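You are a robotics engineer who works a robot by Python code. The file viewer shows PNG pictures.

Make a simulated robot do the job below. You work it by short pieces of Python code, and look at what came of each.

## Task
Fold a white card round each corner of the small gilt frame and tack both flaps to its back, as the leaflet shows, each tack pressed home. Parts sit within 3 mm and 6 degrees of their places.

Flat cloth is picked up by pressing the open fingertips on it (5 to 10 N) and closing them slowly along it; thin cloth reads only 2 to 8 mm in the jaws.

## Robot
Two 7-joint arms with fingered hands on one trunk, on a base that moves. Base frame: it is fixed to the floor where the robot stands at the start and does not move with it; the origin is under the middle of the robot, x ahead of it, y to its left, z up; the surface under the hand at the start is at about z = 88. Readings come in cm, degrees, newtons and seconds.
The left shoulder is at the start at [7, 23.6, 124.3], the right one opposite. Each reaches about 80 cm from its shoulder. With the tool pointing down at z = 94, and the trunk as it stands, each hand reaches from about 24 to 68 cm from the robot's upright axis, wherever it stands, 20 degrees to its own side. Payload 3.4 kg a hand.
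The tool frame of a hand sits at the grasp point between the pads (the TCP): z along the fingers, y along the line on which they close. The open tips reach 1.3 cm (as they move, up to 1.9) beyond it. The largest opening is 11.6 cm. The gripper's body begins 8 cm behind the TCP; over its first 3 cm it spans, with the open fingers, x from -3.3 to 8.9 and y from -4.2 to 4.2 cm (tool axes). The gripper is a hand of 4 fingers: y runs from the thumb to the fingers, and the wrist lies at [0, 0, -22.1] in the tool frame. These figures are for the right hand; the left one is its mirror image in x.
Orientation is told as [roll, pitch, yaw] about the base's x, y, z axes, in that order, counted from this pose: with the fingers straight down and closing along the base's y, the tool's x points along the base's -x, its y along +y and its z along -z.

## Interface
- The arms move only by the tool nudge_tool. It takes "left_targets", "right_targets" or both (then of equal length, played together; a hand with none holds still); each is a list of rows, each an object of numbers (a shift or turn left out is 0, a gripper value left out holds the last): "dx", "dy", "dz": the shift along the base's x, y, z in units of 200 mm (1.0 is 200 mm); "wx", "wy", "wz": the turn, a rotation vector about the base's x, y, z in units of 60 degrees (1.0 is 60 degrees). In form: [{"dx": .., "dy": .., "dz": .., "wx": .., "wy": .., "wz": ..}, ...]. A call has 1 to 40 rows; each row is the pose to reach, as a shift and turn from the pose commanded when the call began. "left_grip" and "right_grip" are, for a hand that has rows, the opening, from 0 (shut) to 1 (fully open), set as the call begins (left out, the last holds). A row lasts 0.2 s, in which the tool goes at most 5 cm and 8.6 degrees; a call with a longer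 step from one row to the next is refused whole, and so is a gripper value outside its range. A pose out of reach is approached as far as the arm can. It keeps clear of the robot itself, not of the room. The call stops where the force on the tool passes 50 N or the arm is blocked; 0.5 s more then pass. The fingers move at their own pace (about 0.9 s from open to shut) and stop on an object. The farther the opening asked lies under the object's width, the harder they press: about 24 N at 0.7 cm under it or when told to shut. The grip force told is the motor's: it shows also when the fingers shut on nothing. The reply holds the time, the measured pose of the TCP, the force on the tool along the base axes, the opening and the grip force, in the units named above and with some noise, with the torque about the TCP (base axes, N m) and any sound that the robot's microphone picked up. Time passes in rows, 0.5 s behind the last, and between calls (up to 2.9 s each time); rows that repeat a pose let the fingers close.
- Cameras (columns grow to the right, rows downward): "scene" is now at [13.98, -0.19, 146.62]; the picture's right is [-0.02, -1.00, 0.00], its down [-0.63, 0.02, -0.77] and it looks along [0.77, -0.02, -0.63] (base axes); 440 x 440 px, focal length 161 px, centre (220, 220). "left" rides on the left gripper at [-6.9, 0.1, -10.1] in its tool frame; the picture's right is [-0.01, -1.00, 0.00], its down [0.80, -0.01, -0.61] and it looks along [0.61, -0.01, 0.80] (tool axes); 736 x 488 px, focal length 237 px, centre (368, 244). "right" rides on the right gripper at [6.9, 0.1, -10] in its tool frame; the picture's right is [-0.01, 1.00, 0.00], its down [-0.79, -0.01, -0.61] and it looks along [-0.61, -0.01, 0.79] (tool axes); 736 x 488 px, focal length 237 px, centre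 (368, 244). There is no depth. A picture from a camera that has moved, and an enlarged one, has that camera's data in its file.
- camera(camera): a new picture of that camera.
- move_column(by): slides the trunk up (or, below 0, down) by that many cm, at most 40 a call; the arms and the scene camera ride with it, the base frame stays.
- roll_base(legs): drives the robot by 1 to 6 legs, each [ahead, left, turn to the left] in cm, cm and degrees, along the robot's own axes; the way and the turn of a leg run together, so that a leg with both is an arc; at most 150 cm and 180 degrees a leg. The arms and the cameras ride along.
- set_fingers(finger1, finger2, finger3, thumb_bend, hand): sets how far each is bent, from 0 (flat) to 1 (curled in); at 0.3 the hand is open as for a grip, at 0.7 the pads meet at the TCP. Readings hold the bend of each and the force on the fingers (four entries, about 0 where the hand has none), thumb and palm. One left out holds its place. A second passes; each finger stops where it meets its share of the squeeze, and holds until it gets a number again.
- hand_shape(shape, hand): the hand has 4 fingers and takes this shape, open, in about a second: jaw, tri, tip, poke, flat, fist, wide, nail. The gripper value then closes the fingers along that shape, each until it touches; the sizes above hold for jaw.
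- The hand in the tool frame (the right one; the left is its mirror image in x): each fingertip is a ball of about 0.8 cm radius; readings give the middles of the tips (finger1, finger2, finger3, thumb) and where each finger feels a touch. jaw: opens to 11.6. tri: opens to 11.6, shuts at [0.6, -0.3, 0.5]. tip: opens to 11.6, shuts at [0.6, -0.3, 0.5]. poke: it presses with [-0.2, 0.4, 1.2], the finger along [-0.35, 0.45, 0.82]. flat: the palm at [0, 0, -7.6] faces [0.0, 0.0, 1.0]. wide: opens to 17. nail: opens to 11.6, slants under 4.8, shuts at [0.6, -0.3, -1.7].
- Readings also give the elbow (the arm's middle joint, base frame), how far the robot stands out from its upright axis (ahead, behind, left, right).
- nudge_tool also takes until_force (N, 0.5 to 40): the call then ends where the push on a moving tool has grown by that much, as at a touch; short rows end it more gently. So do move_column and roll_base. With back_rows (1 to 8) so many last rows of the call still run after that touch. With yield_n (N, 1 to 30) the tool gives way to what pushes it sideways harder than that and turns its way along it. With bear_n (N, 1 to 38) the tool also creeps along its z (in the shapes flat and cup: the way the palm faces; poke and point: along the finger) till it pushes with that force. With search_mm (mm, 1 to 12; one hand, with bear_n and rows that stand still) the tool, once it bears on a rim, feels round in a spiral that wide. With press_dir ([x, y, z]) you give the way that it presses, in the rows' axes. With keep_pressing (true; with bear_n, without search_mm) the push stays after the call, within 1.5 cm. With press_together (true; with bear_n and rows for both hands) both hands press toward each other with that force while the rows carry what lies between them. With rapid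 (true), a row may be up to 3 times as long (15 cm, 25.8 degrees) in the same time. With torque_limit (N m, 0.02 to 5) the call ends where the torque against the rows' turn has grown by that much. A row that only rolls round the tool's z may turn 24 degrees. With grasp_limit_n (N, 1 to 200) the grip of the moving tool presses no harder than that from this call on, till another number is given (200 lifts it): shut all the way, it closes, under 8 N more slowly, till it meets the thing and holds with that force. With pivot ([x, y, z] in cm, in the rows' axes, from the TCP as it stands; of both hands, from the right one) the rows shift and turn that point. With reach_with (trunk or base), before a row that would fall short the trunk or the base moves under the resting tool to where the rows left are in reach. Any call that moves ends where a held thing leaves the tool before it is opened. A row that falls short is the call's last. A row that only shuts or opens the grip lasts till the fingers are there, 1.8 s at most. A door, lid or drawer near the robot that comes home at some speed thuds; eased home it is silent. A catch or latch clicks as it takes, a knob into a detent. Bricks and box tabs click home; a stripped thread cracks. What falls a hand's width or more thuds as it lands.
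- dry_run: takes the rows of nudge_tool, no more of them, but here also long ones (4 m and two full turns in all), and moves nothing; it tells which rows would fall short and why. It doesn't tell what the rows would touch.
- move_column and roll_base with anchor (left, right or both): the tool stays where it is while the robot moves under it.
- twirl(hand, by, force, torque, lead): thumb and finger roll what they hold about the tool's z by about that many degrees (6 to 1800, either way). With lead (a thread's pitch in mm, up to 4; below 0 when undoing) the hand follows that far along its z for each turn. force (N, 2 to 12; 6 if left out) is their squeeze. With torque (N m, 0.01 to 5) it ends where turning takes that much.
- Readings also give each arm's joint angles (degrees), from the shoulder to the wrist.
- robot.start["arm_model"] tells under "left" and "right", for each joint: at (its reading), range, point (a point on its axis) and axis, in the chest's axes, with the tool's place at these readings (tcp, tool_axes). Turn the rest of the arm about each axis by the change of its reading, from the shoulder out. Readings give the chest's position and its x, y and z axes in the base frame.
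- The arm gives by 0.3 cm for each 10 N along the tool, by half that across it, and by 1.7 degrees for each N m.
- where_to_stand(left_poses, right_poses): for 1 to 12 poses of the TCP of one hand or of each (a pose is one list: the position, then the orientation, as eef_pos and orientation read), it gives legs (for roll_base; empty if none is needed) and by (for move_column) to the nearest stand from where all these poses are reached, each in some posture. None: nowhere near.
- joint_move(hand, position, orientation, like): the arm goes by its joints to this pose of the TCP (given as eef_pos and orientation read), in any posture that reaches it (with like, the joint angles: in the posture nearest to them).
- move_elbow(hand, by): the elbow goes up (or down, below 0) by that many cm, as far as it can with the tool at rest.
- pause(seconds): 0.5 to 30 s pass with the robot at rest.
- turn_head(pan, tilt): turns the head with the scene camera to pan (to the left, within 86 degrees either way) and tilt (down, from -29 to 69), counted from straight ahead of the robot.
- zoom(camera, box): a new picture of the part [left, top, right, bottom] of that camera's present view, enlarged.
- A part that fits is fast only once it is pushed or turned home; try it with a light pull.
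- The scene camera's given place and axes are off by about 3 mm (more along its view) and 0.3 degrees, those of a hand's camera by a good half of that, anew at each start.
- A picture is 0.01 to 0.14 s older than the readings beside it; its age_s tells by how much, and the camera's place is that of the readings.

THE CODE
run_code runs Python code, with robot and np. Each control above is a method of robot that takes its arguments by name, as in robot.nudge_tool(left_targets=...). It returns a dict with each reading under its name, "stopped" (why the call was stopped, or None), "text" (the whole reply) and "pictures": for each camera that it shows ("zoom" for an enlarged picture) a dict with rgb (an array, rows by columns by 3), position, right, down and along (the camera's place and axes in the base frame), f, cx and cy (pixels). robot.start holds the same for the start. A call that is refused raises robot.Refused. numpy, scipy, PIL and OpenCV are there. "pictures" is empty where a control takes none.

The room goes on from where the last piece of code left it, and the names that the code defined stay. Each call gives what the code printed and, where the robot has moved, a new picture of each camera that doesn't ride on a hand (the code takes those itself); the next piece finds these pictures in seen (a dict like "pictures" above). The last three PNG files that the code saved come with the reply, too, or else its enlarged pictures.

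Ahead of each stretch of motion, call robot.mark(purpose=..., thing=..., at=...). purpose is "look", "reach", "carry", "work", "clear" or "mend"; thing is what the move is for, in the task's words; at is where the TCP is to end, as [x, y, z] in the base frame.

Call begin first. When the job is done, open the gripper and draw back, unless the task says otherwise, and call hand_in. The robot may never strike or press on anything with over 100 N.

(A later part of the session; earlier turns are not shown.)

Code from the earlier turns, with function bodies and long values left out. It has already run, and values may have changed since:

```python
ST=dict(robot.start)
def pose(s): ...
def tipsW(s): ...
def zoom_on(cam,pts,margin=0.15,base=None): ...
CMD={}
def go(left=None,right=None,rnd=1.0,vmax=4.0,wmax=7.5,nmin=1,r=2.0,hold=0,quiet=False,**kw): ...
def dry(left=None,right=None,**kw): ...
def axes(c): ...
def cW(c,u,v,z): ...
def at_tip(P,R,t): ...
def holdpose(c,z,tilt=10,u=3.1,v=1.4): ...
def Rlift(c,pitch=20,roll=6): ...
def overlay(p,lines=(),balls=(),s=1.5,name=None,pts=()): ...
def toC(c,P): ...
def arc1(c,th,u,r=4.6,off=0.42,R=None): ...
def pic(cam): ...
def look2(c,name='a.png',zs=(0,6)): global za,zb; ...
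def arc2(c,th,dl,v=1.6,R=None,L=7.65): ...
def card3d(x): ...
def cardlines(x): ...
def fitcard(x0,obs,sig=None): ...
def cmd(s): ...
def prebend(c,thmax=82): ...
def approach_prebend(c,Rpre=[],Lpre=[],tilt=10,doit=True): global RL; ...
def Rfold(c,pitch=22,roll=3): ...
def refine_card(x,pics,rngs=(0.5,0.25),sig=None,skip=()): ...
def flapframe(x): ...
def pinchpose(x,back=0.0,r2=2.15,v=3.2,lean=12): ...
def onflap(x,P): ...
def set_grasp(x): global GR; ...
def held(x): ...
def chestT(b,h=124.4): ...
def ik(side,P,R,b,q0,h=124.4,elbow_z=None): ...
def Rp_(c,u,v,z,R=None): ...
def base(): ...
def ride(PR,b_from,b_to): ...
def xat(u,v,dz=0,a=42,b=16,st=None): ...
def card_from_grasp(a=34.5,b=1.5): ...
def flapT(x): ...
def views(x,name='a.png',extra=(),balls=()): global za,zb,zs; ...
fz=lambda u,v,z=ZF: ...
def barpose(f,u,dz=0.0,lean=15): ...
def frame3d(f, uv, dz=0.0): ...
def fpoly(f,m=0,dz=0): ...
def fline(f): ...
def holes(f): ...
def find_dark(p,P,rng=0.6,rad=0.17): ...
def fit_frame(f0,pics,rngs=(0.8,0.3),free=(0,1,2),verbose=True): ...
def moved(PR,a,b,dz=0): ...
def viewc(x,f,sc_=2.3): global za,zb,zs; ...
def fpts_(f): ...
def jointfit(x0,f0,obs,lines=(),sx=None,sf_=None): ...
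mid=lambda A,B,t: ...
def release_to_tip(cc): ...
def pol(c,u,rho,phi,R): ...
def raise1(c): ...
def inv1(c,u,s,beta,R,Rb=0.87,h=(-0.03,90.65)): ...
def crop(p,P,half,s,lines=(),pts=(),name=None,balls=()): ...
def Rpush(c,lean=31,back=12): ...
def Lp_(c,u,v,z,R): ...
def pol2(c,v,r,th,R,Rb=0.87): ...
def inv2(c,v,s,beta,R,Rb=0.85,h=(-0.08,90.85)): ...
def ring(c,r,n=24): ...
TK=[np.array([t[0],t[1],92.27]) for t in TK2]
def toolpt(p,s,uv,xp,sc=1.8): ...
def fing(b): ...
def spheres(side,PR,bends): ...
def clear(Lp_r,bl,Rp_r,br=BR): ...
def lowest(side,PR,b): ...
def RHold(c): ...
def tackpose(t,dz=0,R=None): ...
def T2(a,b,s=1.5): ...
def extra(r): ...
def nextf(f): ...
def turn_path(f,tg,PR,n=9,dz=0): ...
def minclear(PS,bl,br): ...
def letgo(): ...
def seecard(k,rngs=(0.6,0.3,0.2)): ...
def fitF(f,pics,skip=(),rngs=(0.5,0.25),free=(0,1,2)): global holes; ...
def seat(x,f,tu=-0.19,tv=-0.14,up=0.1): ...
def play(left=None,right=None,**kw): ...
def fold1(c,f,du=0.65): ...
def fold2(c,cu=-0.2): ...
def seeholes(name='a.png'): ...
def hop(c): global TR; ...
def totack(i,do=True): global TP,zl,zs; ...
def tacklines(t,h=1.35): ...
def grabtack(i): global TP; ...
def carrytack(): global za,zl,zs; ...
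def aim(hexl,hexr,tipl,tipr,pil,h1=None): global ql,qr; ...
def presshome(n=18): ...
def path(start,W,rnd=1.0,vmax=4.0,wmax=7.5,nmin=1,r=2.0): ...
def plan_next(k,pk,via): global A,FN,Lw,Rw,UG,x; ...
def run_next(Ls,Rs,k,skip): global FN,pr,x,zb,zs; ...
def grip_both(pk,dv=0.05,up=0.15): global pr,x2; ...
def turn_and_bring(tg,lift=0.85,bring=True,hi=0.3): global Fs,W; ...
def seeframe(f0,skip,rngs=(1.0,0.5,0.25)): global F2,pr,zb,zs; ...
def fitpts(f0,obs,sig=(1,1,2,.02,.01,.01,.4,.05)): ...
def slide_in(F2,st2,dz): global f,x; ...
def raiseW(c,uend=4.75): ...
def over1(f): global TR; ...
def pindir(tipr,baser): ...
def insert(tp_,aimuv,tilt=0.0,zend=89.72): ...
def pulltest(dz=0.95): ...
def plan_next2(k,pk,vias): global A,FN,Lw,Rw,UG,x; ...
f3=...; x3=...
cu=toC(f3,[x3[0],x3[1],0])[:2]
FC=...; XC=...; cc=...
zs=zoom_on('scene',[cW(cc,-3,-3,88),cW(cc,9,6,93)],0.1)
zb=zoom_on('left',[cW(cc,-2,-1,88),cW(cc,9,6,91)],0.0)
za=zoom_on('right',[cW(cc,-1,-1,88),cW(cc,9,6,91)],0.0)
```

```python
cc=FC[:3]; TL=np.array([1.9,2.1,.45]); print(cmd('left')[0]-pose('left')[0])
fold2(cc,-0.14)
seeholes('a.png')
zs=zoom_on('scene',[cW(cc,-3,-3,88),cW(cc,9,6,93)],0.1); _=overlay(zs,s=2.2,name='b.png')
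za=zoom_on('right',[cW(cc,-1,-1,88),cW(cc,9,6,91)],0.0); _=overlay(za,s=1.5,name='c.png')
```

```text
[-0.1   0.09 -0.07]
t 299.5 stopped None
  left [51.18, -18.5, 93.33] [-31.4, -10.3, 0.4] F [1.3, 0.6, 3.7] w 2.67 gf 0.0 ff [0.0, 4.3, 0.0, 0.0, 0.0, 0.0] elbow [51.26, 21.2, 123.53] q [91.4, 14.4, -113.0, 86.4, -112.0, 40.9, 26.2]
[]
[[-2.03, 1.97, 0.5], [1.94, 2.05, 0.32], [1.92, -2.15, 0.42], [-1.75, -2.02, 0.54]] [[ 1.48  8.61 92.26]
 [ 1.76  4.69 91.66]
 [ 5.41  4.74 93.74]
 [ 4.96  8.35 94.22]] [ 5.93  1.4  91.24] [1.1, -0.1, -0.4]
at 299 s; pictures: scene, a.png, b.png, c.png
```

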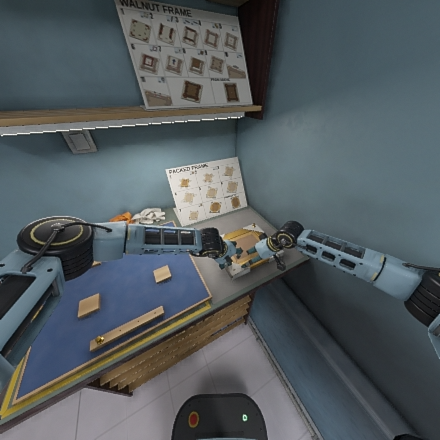

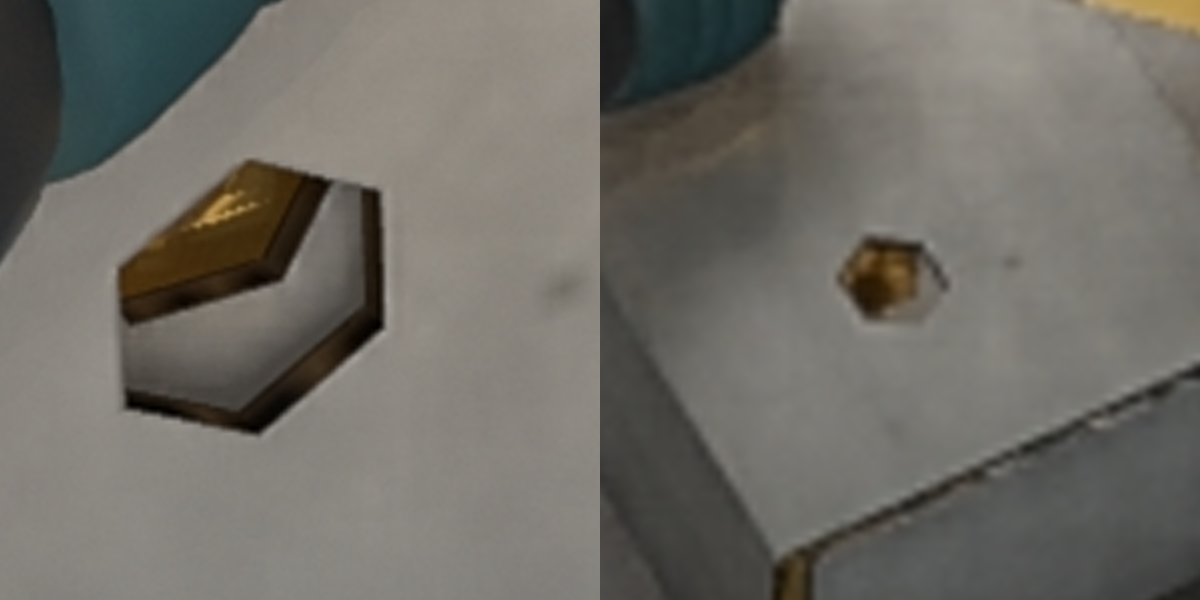

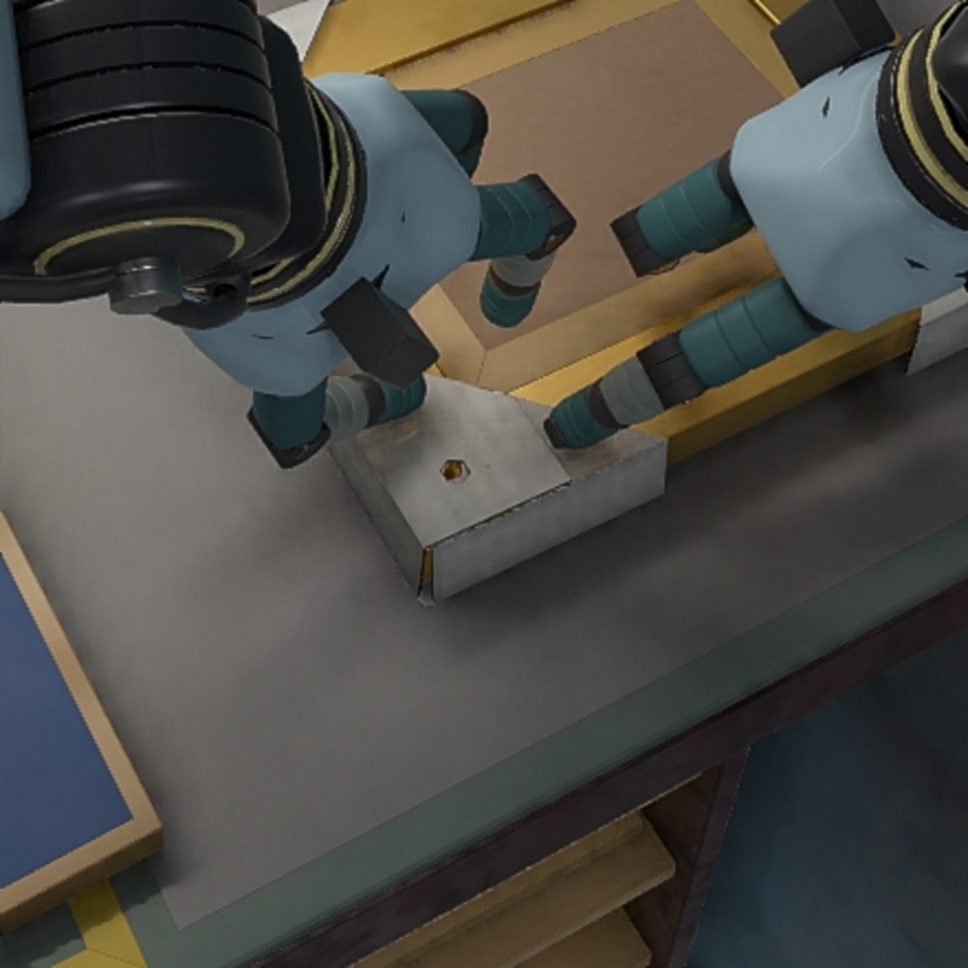

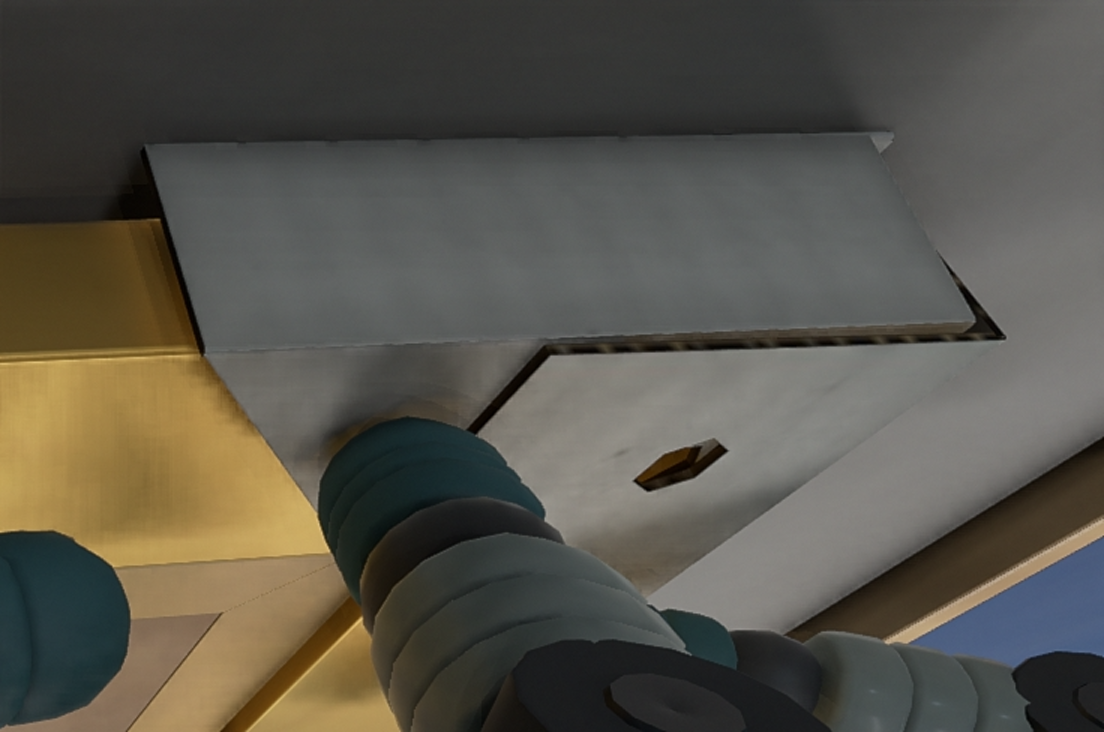

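```python
hop(cc)
seeholes('a.png')
za=zoom_on('right',[cW(cc,-1,-1,88),cW(cc,9,6,91)],0.0); _=overlay(za,s=1.5,name='b.png')
totack(0,do=False)
zs=zoom_on('scene',[TK[0]],0); _=overlay(zs,tacklines(TK[0]),s=2.2,name='c.png')
```

```text
(np.float64(1.06), 'f3d', 'f2p') (np.float64(1.15), 'f3d', 'f2p')
t 301.4 stopped None
  right [46.02, -26.13, 91.25] [9.4, -25.9, -20.8] F [-0.8, -2.7, 4.8] w 3.42 gf 2.6 ff [5.7, 0.0, 0.1, 0.0, 0.0, 0.1] elbow [6.57, -33.22, 115.91] q [65.0, 48.5, -81.7, 100.4, -118.9, 57.0, 131.9]
   miss right [0.07 0.03 0.26] 0.51
    ["right joints allow a turn about the tool's z of: [40.0, -320.0]"]
[[ 4.35  1.87 91.32]
 [10.72  4.25 91.79]
 [12.66  3.85 91.48]
 [ 8.61  0.01 92.75]] [1.84, 6.68, 0.12] [2.0, 0.2, 6.1]
15 rows: every row is in reach
left fingertips at the last pose, as now bent (base frame): [[52.6, 31.8, 93.9], [49.0, 30.7, 93.9], [50.4, 26.6, 94.0], [53.9, 27.9, 93.9]]
at 301 s; pictures: scene, a.png, b.png, c.png
```

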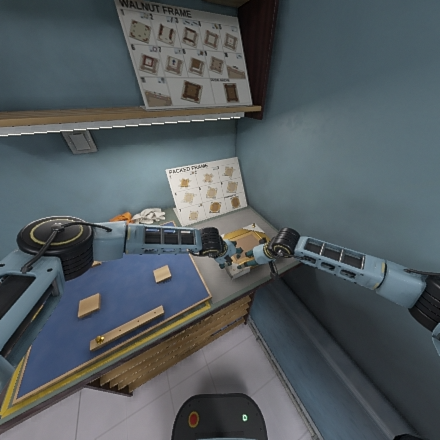

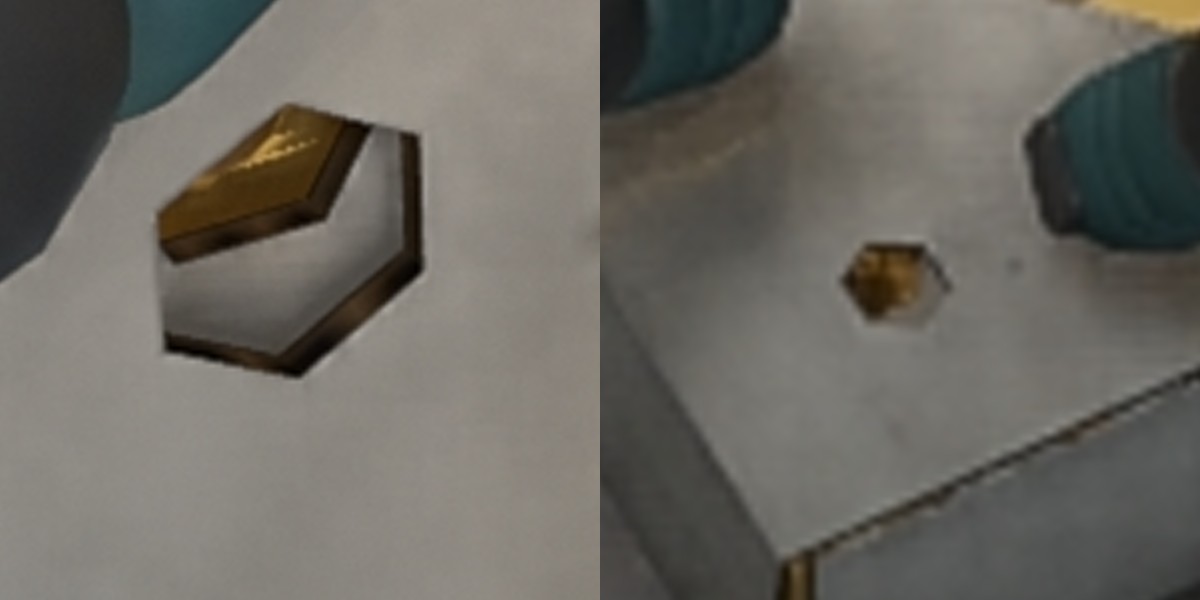

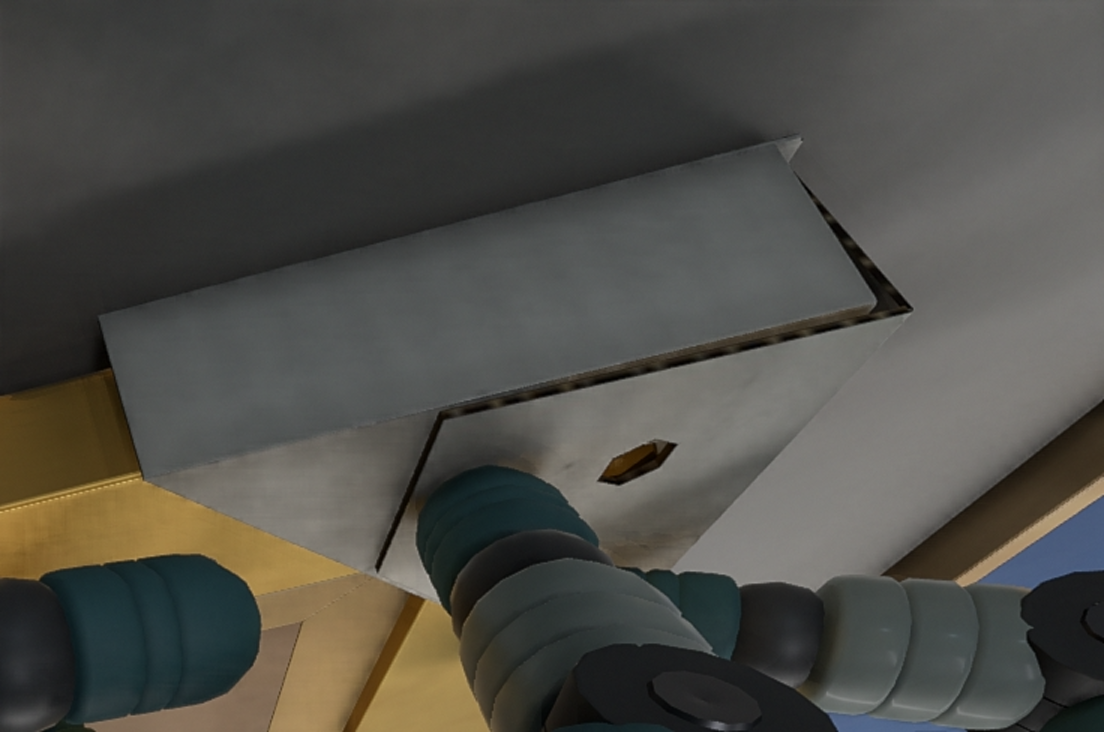

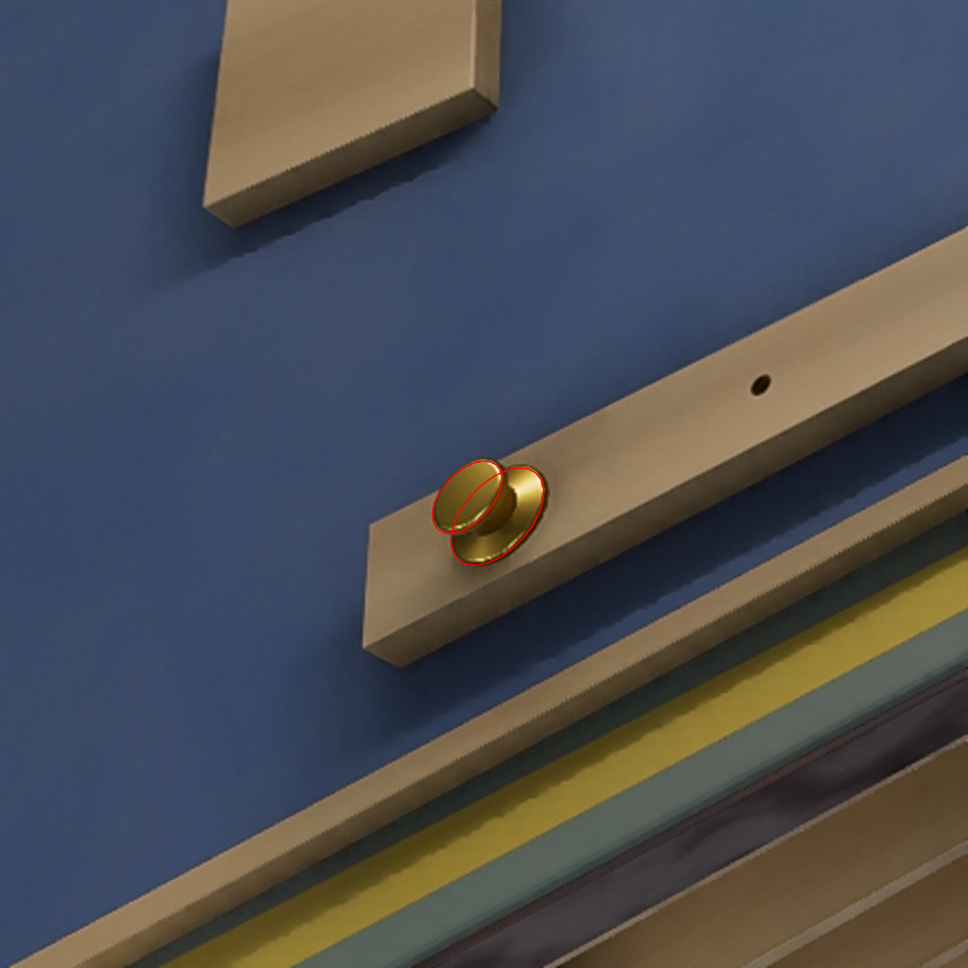

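```python
totack(0)
```

```text
15 rows: every row is in reach
left fingertips at the last pose, as now bent (base frame): [[52.6, 31.8, 93.9], [49.0, 30.7, 93.9], [50.4, 26.6, 94.0], [53.9, 27.9, 93.9]]
t 305.7 stopped None
  left [51.44, 29.2, 94.36] [0.0, -0.2, 20.0] F [0.2, -0.5, 0.5] w 2.6 gf 0.1 ff [0.0, 0.0, 0.1, 0.0, 0.0, 0.0] elbow [38.73, 56.84, 122.01] q [106.1, 101.4, -122.4, 137.5, -104.7, 81.1, 0.7]
   miss left [ 0.04 -0.14  0.03] 0.2
    ["left joints allow a turn about the tool's z of: [170.0, -170.0]"]
[[-2.03, 1.97, 0.5], [1.92, 2.11, 0.5], [1.92, -2.15, 0.42], [-1.75, -2.02, 0.54]] [-1.1, -0.6, 4.1] [[52.68 31.75 93.87]
 [48.92 30.53 93.85]
 [50.37 26.52 93.93]
 [53.78 27.9  93.83]]
at 306 s; pictures: scene, a.png, b.png, c.png
```

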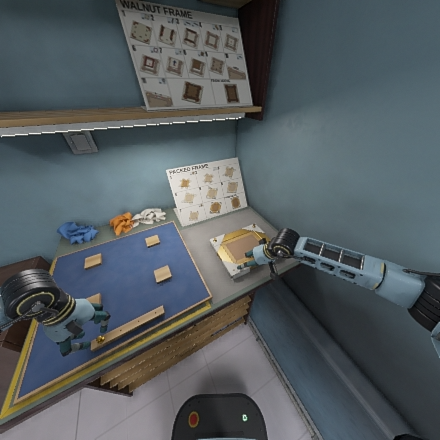

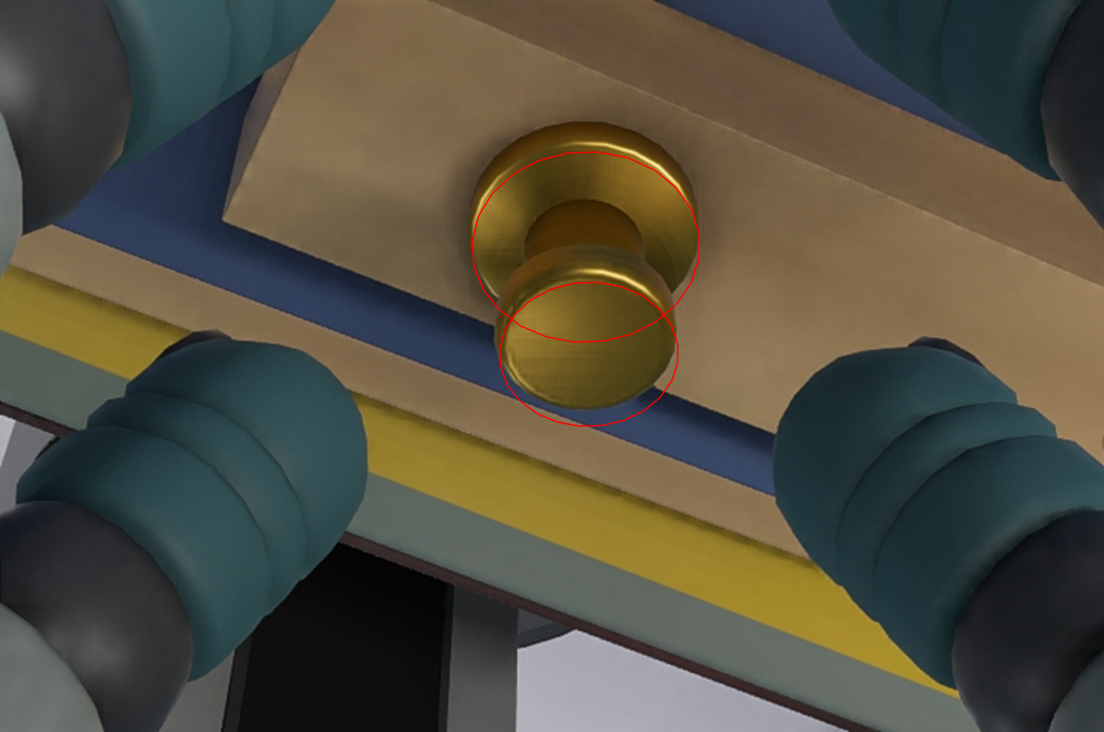

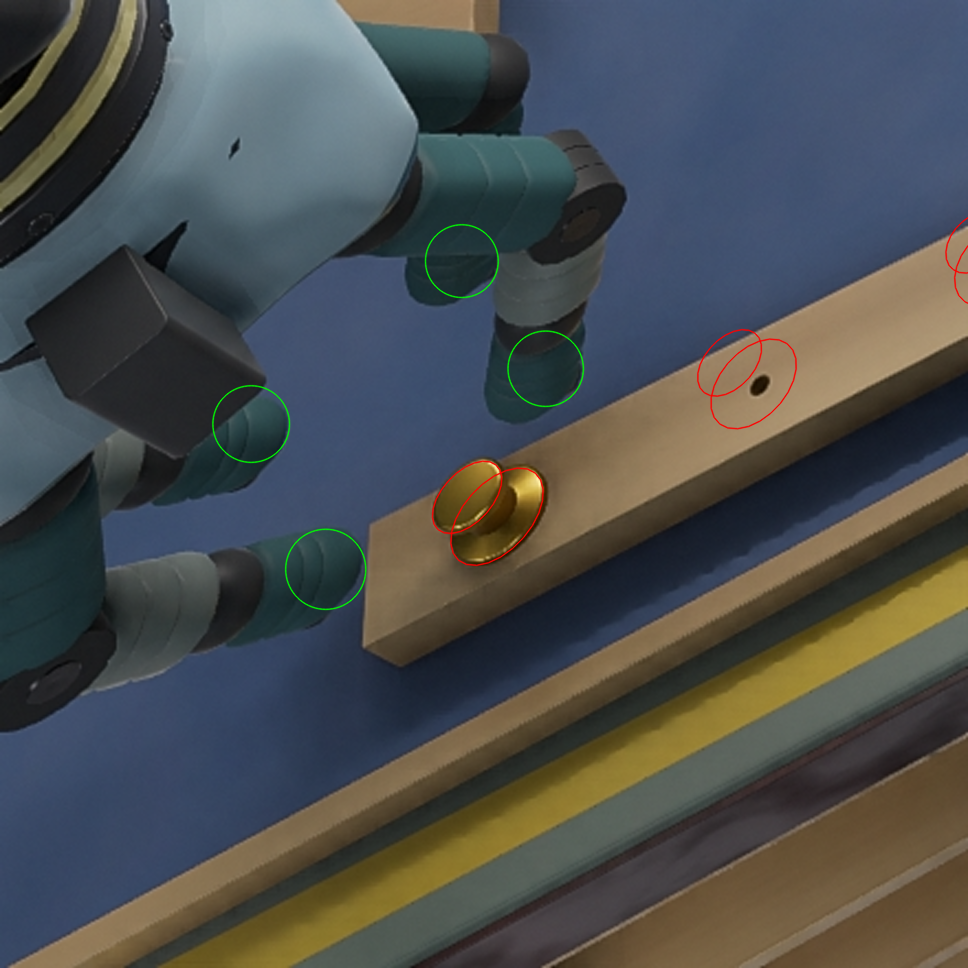

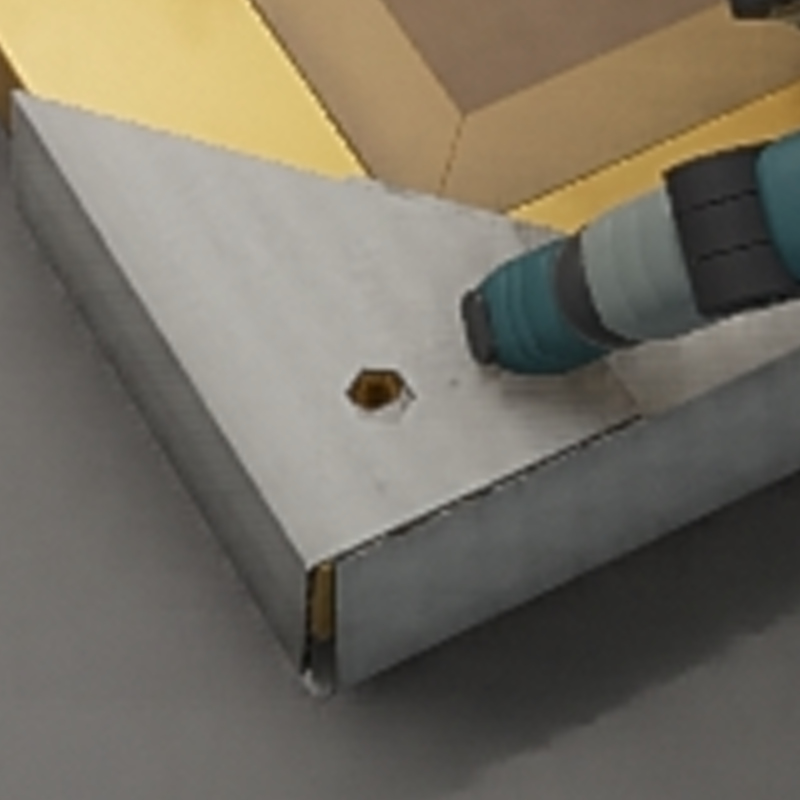

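```python
grabtack(0)
ft=np.array(ST['left_fingertips']); print(ft[1,1]-ft[2,1])
zl=zoom_on('left',[TK[0]],0); _=overlay(zl,tacklines(TK[0]),s=1.5,name='a.png')
zs=zoom_on('scene',[TK[0]],0); _=overlay(zs,s=2.2,name='b.png')
```

```text
shift [-0.01  0.17 -2.09]
t 306.9 stopped None
  left [51.45, 29.41, 92.37] [0.1, -0.1, 20.1] F [-0.4, 1.0, 0.3] w 2.6 gf 0.1 ff [0.0, 0.1, 0.1, 0.0, 0.0, 0.2] elbow [39.13, 56.37, 122.38] q [103.7, 100.1, -124.5, 136.0, -107.2, 77.3, 1.1]
   miss left [ 0.07 -0.1   0.13] 0.17
    ["left joints allow a turn about the tool's z of: [170.0, -170.0]"]
t 308.6 stopped None
  left [51.45, 29.43, 92.35] [0.0, -0.1, 20.1] F [0.5, 0.2, 0.2] w 0.15 gf 16.0 ff [0.1, 14.8, 14.8, 0.0, 0.0, 0.0] elbow [39.13, 56.37, 122.38] q [103.7, 100.1, -124.5, 136.1, -107.3, 77.3, 1.1]
[[-1.93, 0.47, 0.43], [1.94, 0.8, 0.42], [1.83, -1.18, 0.34], [-1.83, -0.52, 0.34]] [None, [2.02, 0.43, 0.26], [2.04, -0.74, 0.37], None]
1.98
at 309 s; pictures: scene, a.png, b.png
```

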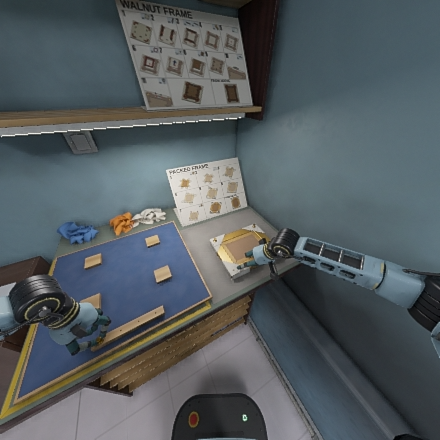

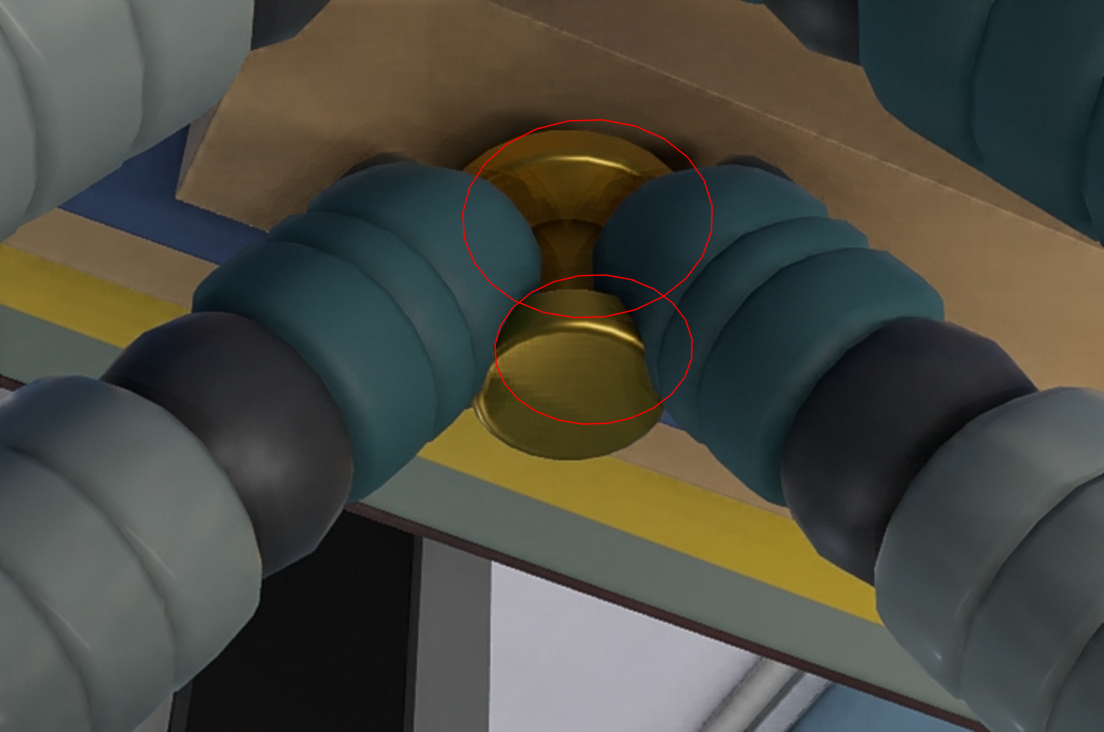

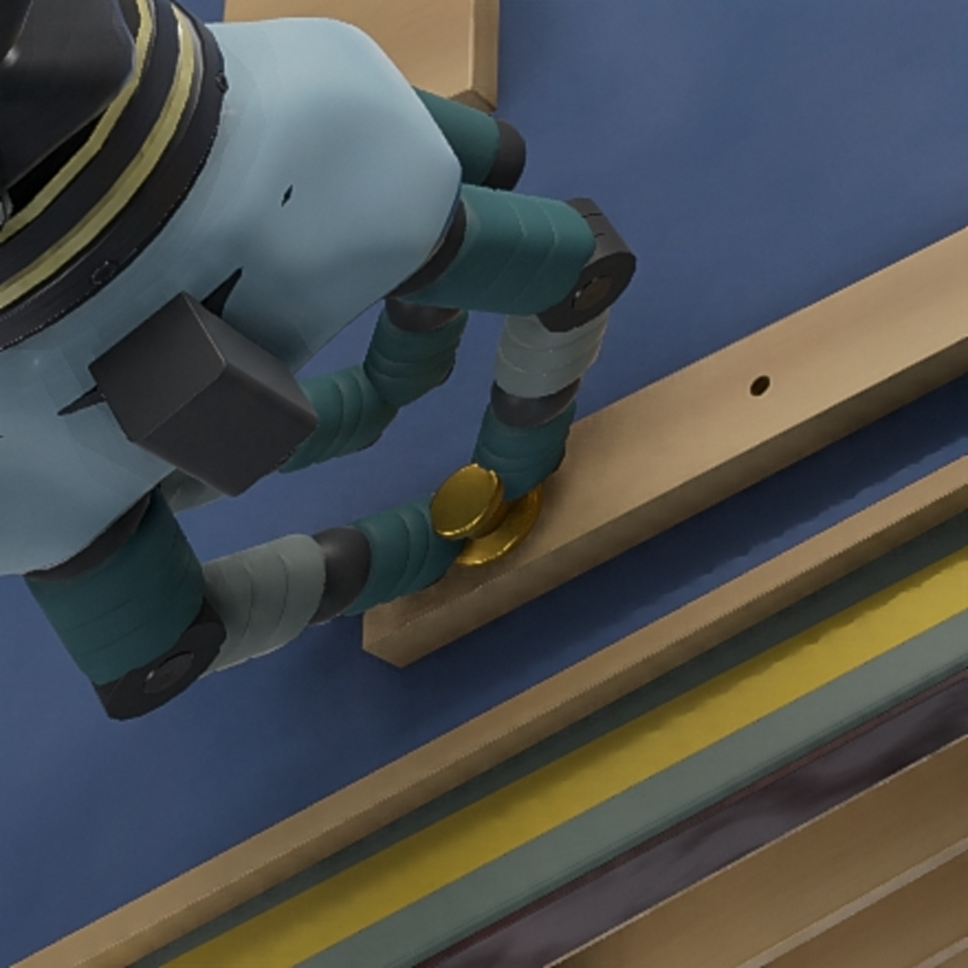

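```python
carrytack()
```

```text
(np.float64(1.54), 'f2d', 'f1d')
17 rows: every row is in reach
left fingertips at the last pose, as now bent (base frame): [[46.6, -13.0, 94.4], [45.9, -16.8, 94.4], [47.8, -17.0, 94.4], [47.6, -13.2, 94.5]]
t 313.5 stopped None
  left [46.92, -15.04, 94.71] [0.1, -0.2, 84.0] F [0.0, 0.5, 0.2] w 0.16 gf 15.7 ff [0.1, 16.3, 15.8, 0.0, 0.0, 0.1] elbow [47.62, 14.93, 123.72] q [91.3, -1.1, -105.9, 64.3, -81.8, 76.4, 90.7]
   miss left [ 0.15 -0.15 -0.02] 0.23
    ["left joints allow a turn about the tool's z of: [260.0, -80.0]"]
[[-1.93, 0.47, 0.43], [1.94, 0.8, 0.42], [1.9, -1.09, 0.42], [-1.83, -0.52, 0.34]] [-0.6, 0.0, 3.7] [[-1.78  1.46 94.29]
 [ 2.09  1.12 94.28]
 [ 2.05  3.01 94.28]
 [-1.68  2.45 94.38]]
at 314 s; pictures: scene, a.png, b.png, c.png
```

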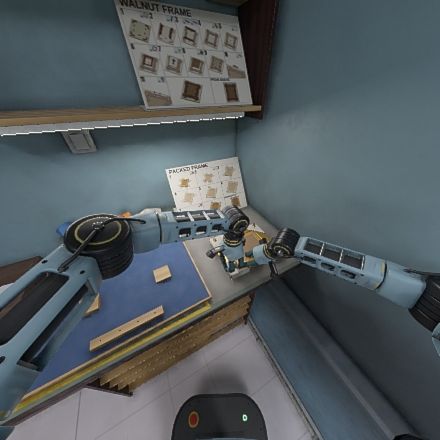

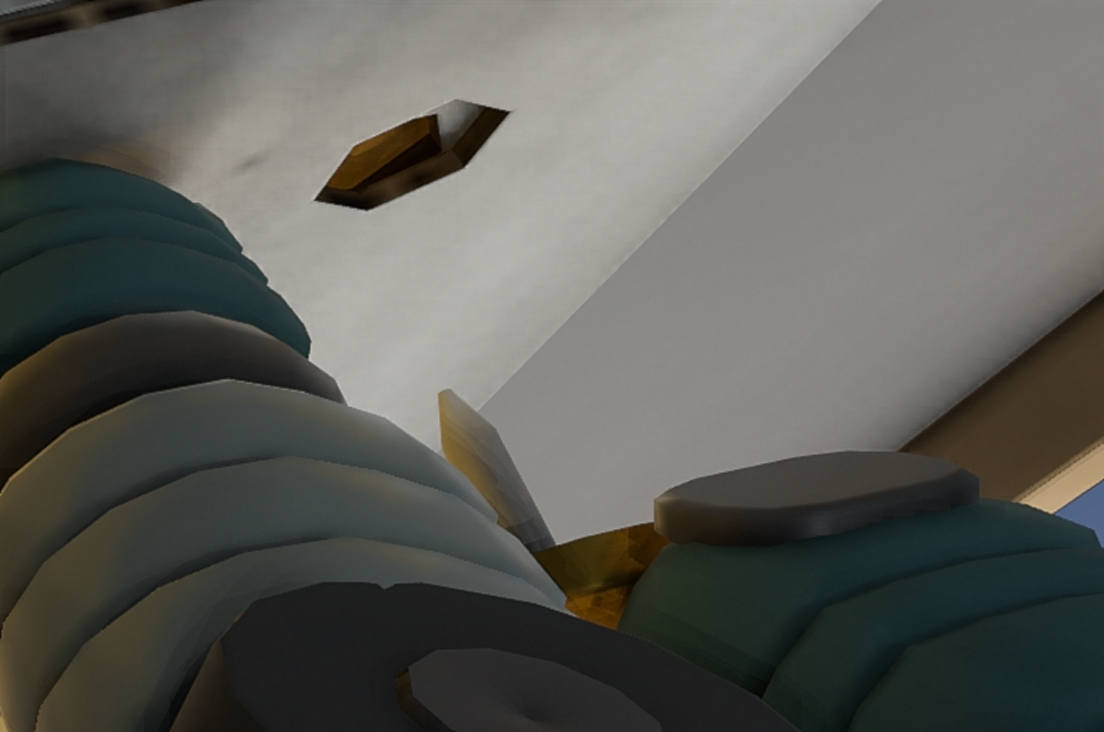

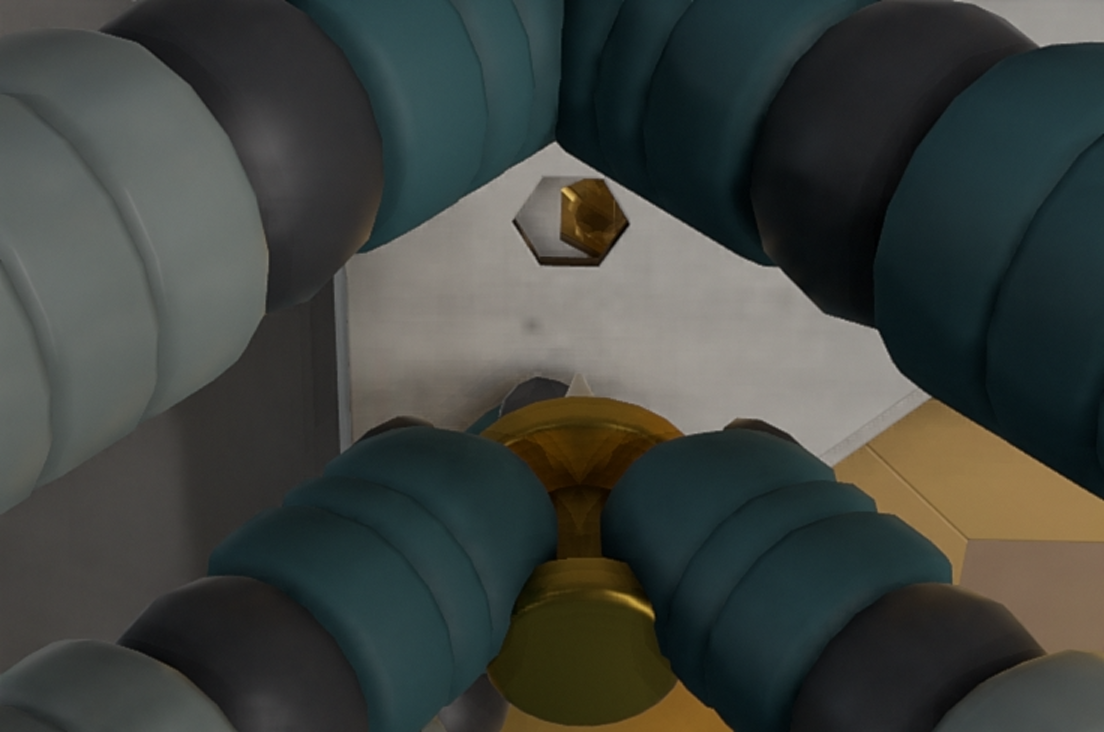

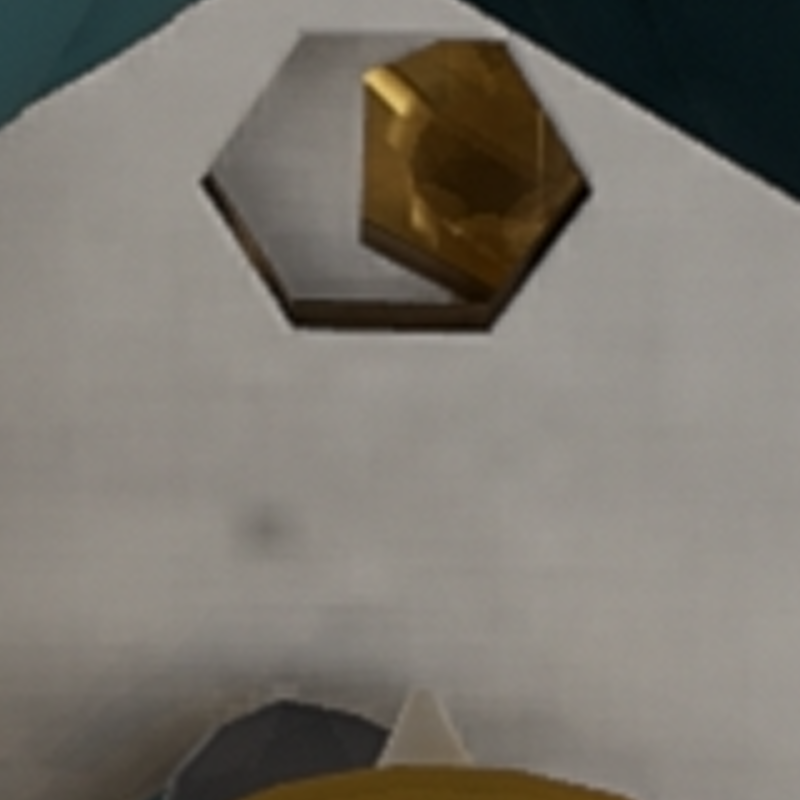

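```python
hx_,tp_,pi_=aim((571,221),(412,155),(580,374),(445,391),(594,218),(611,212))
tilt=pindir((445,391),(527,542)); print(tilt)
print(toC(cc,pose('left')[0]), cmd('left')[0]-pose('left')[0])
```

```text
hex2 [ 1.56  1.89 90.79] [0.09 0.09] tip [ 2.02  1.95 92.18] [0.09 0.09] pilot [ 1.81  2.08 90.32] hex1 [ 1.6   2.2  90.59]
3.074843951107879
[ 0.15  1.93 94.71] [-0.15  0.15  0.02]
at 314 s; pictures: none, as the robot has not moved
```

```python
CMD.pop('left',None)
r,rest=insert(tp_,(pi_[0]-0.06,pi_[1]-0.03),tilt,89.65)
Hm=cW(cc,2,2,91.3); print(r['left_fingertips'],r['left_touch'],toC(cc,tipsW('left')))
za2=zoom_on('right',[cW(cc,-1,-1,88),cW(cc,9,0,88),cW(cc,0,9,92)],0); overlay(za2,s=1.5,name='b.png'); overlay(zoom_on('left',[Hm],0),s=1.5,name='a.png')
_=overlay(zoom_on('scene',[Hm],0),s=2.2,name='c.png')
```

```text
(np.float64(1.24), 'f2d', 'f1d')
t 315.5 stopped None
  left [47.19, -14.48, 92.21] [0.1, 2.8, 83.9] F [0.4, 0.1, -0.1] w 0.16 gf 15.5 ff [0.0, 16.2, 16.2, 0.0, 0.0, 0.1] elbow [48.35, 16.0, 122.54] q [89.1, 2.1, -107.2, 68.4, -84.5, 70.7, 92.2]
[]
left to go 0.13268809576580054 [-0.4, -0.6, 3.4]
[[-1.93, 0.47, 0.43], [1.94, 0.8, 0.42], [1.9, -1.09, 0.42], [-1.83, -0.52, 0.34]] [None, [1.95, 0.46, 0.27], [1.95, -0.58, 0.29], None] [[-2.34  1.67 91.69]
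 [ 1.52  1.33 91.89]
 [ 1.49  3.22 91.88]
 [-2.25  2.66 91.78]]
at 315 s; pictures: scene, b.png, a.png, c.png
```

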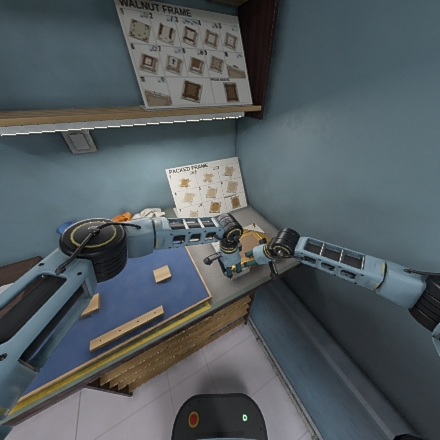

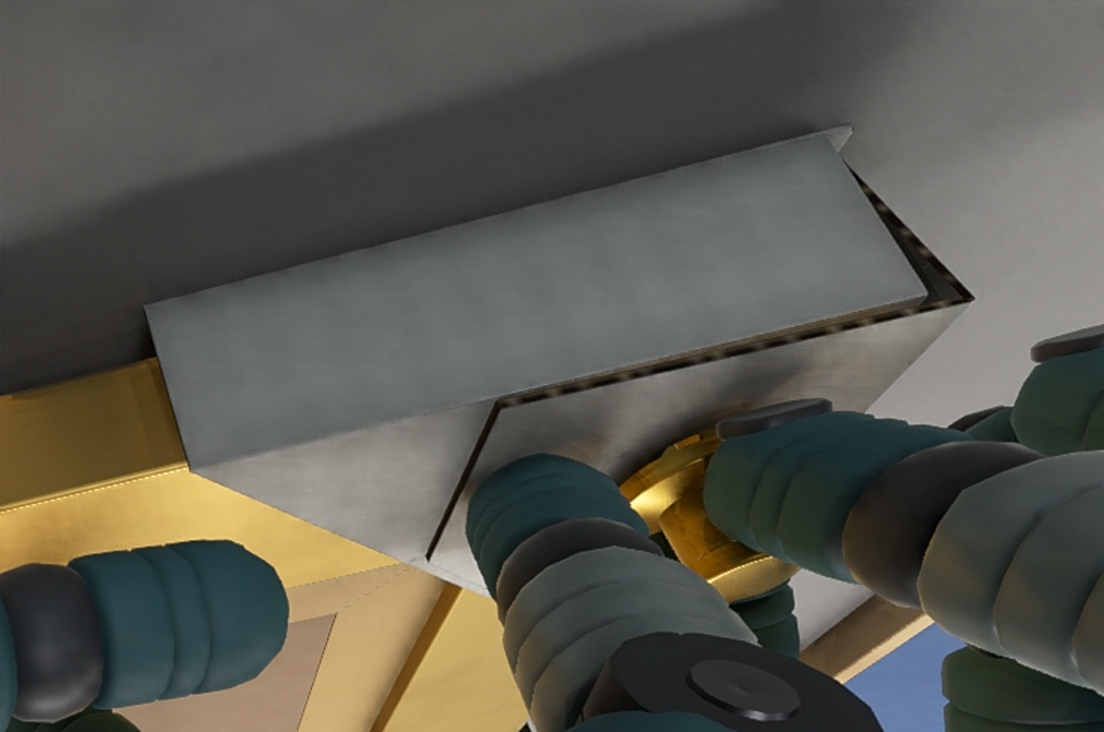

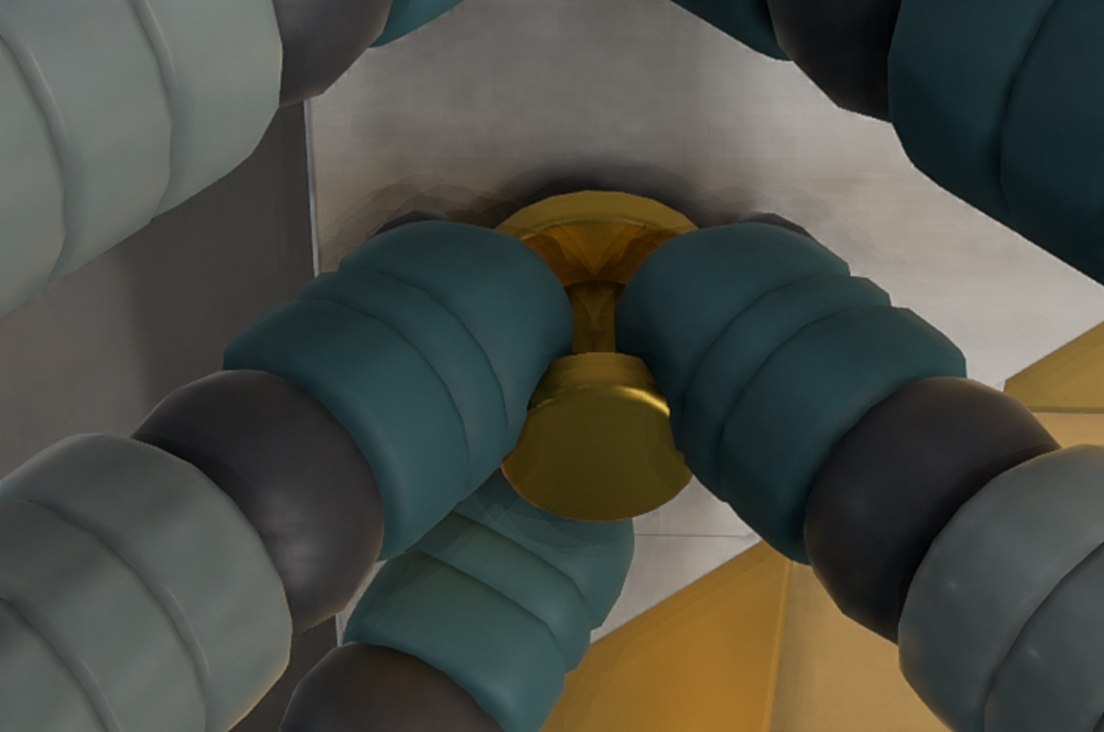

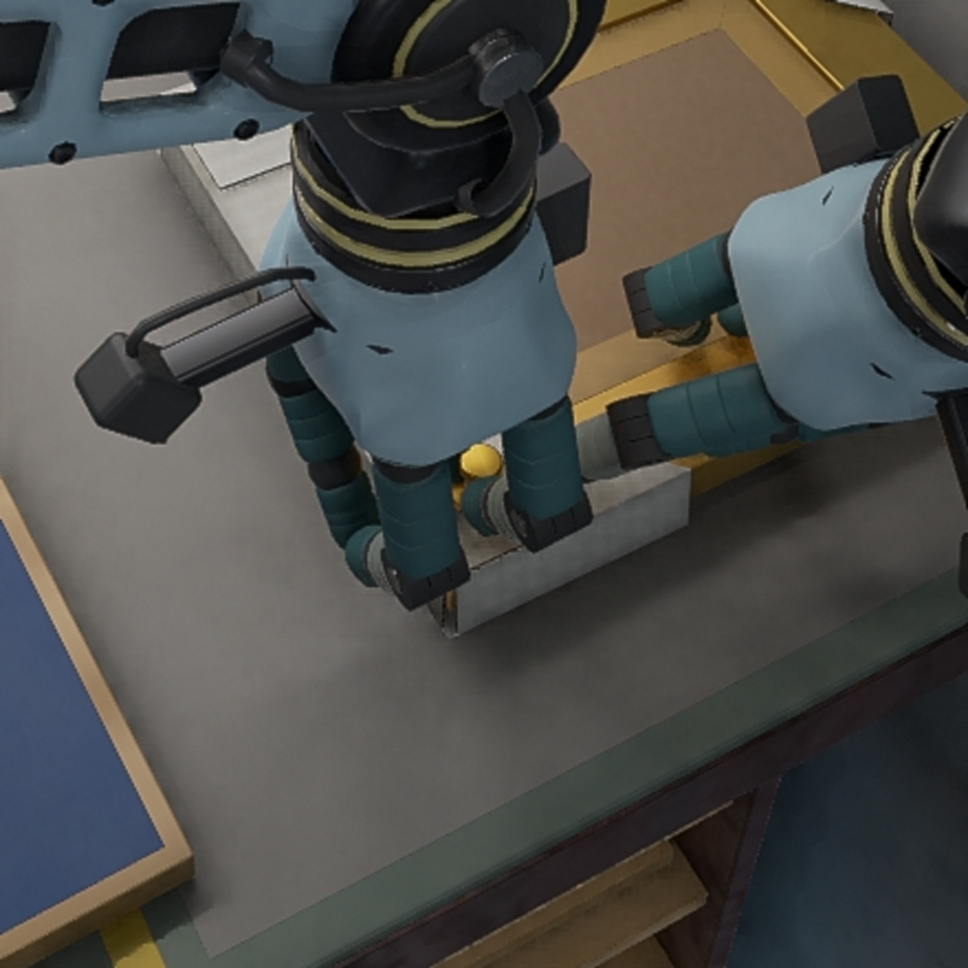

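```python
snap=presshome(19); print(snap,ST['left_fingertips'],ST['left_touch'],toC(cc,tipsW('left')))
za2=zoom_on('right',[Hm],0); overlay(za2,s=1.5,name='b.png'); _=overlay(zoom_on('left',[Hm],0),s=1.5,name='a.png')
```

```text
t 316.8 stopped None
  left [47.2, -14.62, 91.86] [0.0, 3.6, 83.9] F [0.4, 1.7, 19.4] w 0.23 gf 16.2 ff [0.1, 28.1, 29.6, 0.0, 0.0, 0.0] elbow [48.6, 16.39, 122.36] q [88.5, 2.2, -107.3, 68.1, -84.9, 69.7, 91.9]
  right [45.82, -25.95, 91.19] [9.1, -25.9, -21.0] F [0.6, -1.0, 3.8] w 3.51 gf 1.6 ff [3.7, 0.0, 0.1, 0.1, 0.0, 0.0] elbow [6.25, -33.3, 115.47] q [64.9, 48.3, -81.8, 100.3, -119.2, 57.1, 132.3]
down 0.3499999999999943 ['heard: snap']
True [[-1.93, 0.47, 0.43], [1.92, 0.84, 0.36], [1.97, -0.97, 0.36], [-1.83, -0.52, 0.34]] [None, [1.83, 0.46, 0.52], [1.74, -0.96, 0.58], None] [[-2.2   1.7  91.31]
 [ 1.64  1.32 91.62]
 [ 1.69  3.13 91.62]
 [-2.1   2.69 91.41]]
at 317 s; pictures: scene, b.png, a.png
```

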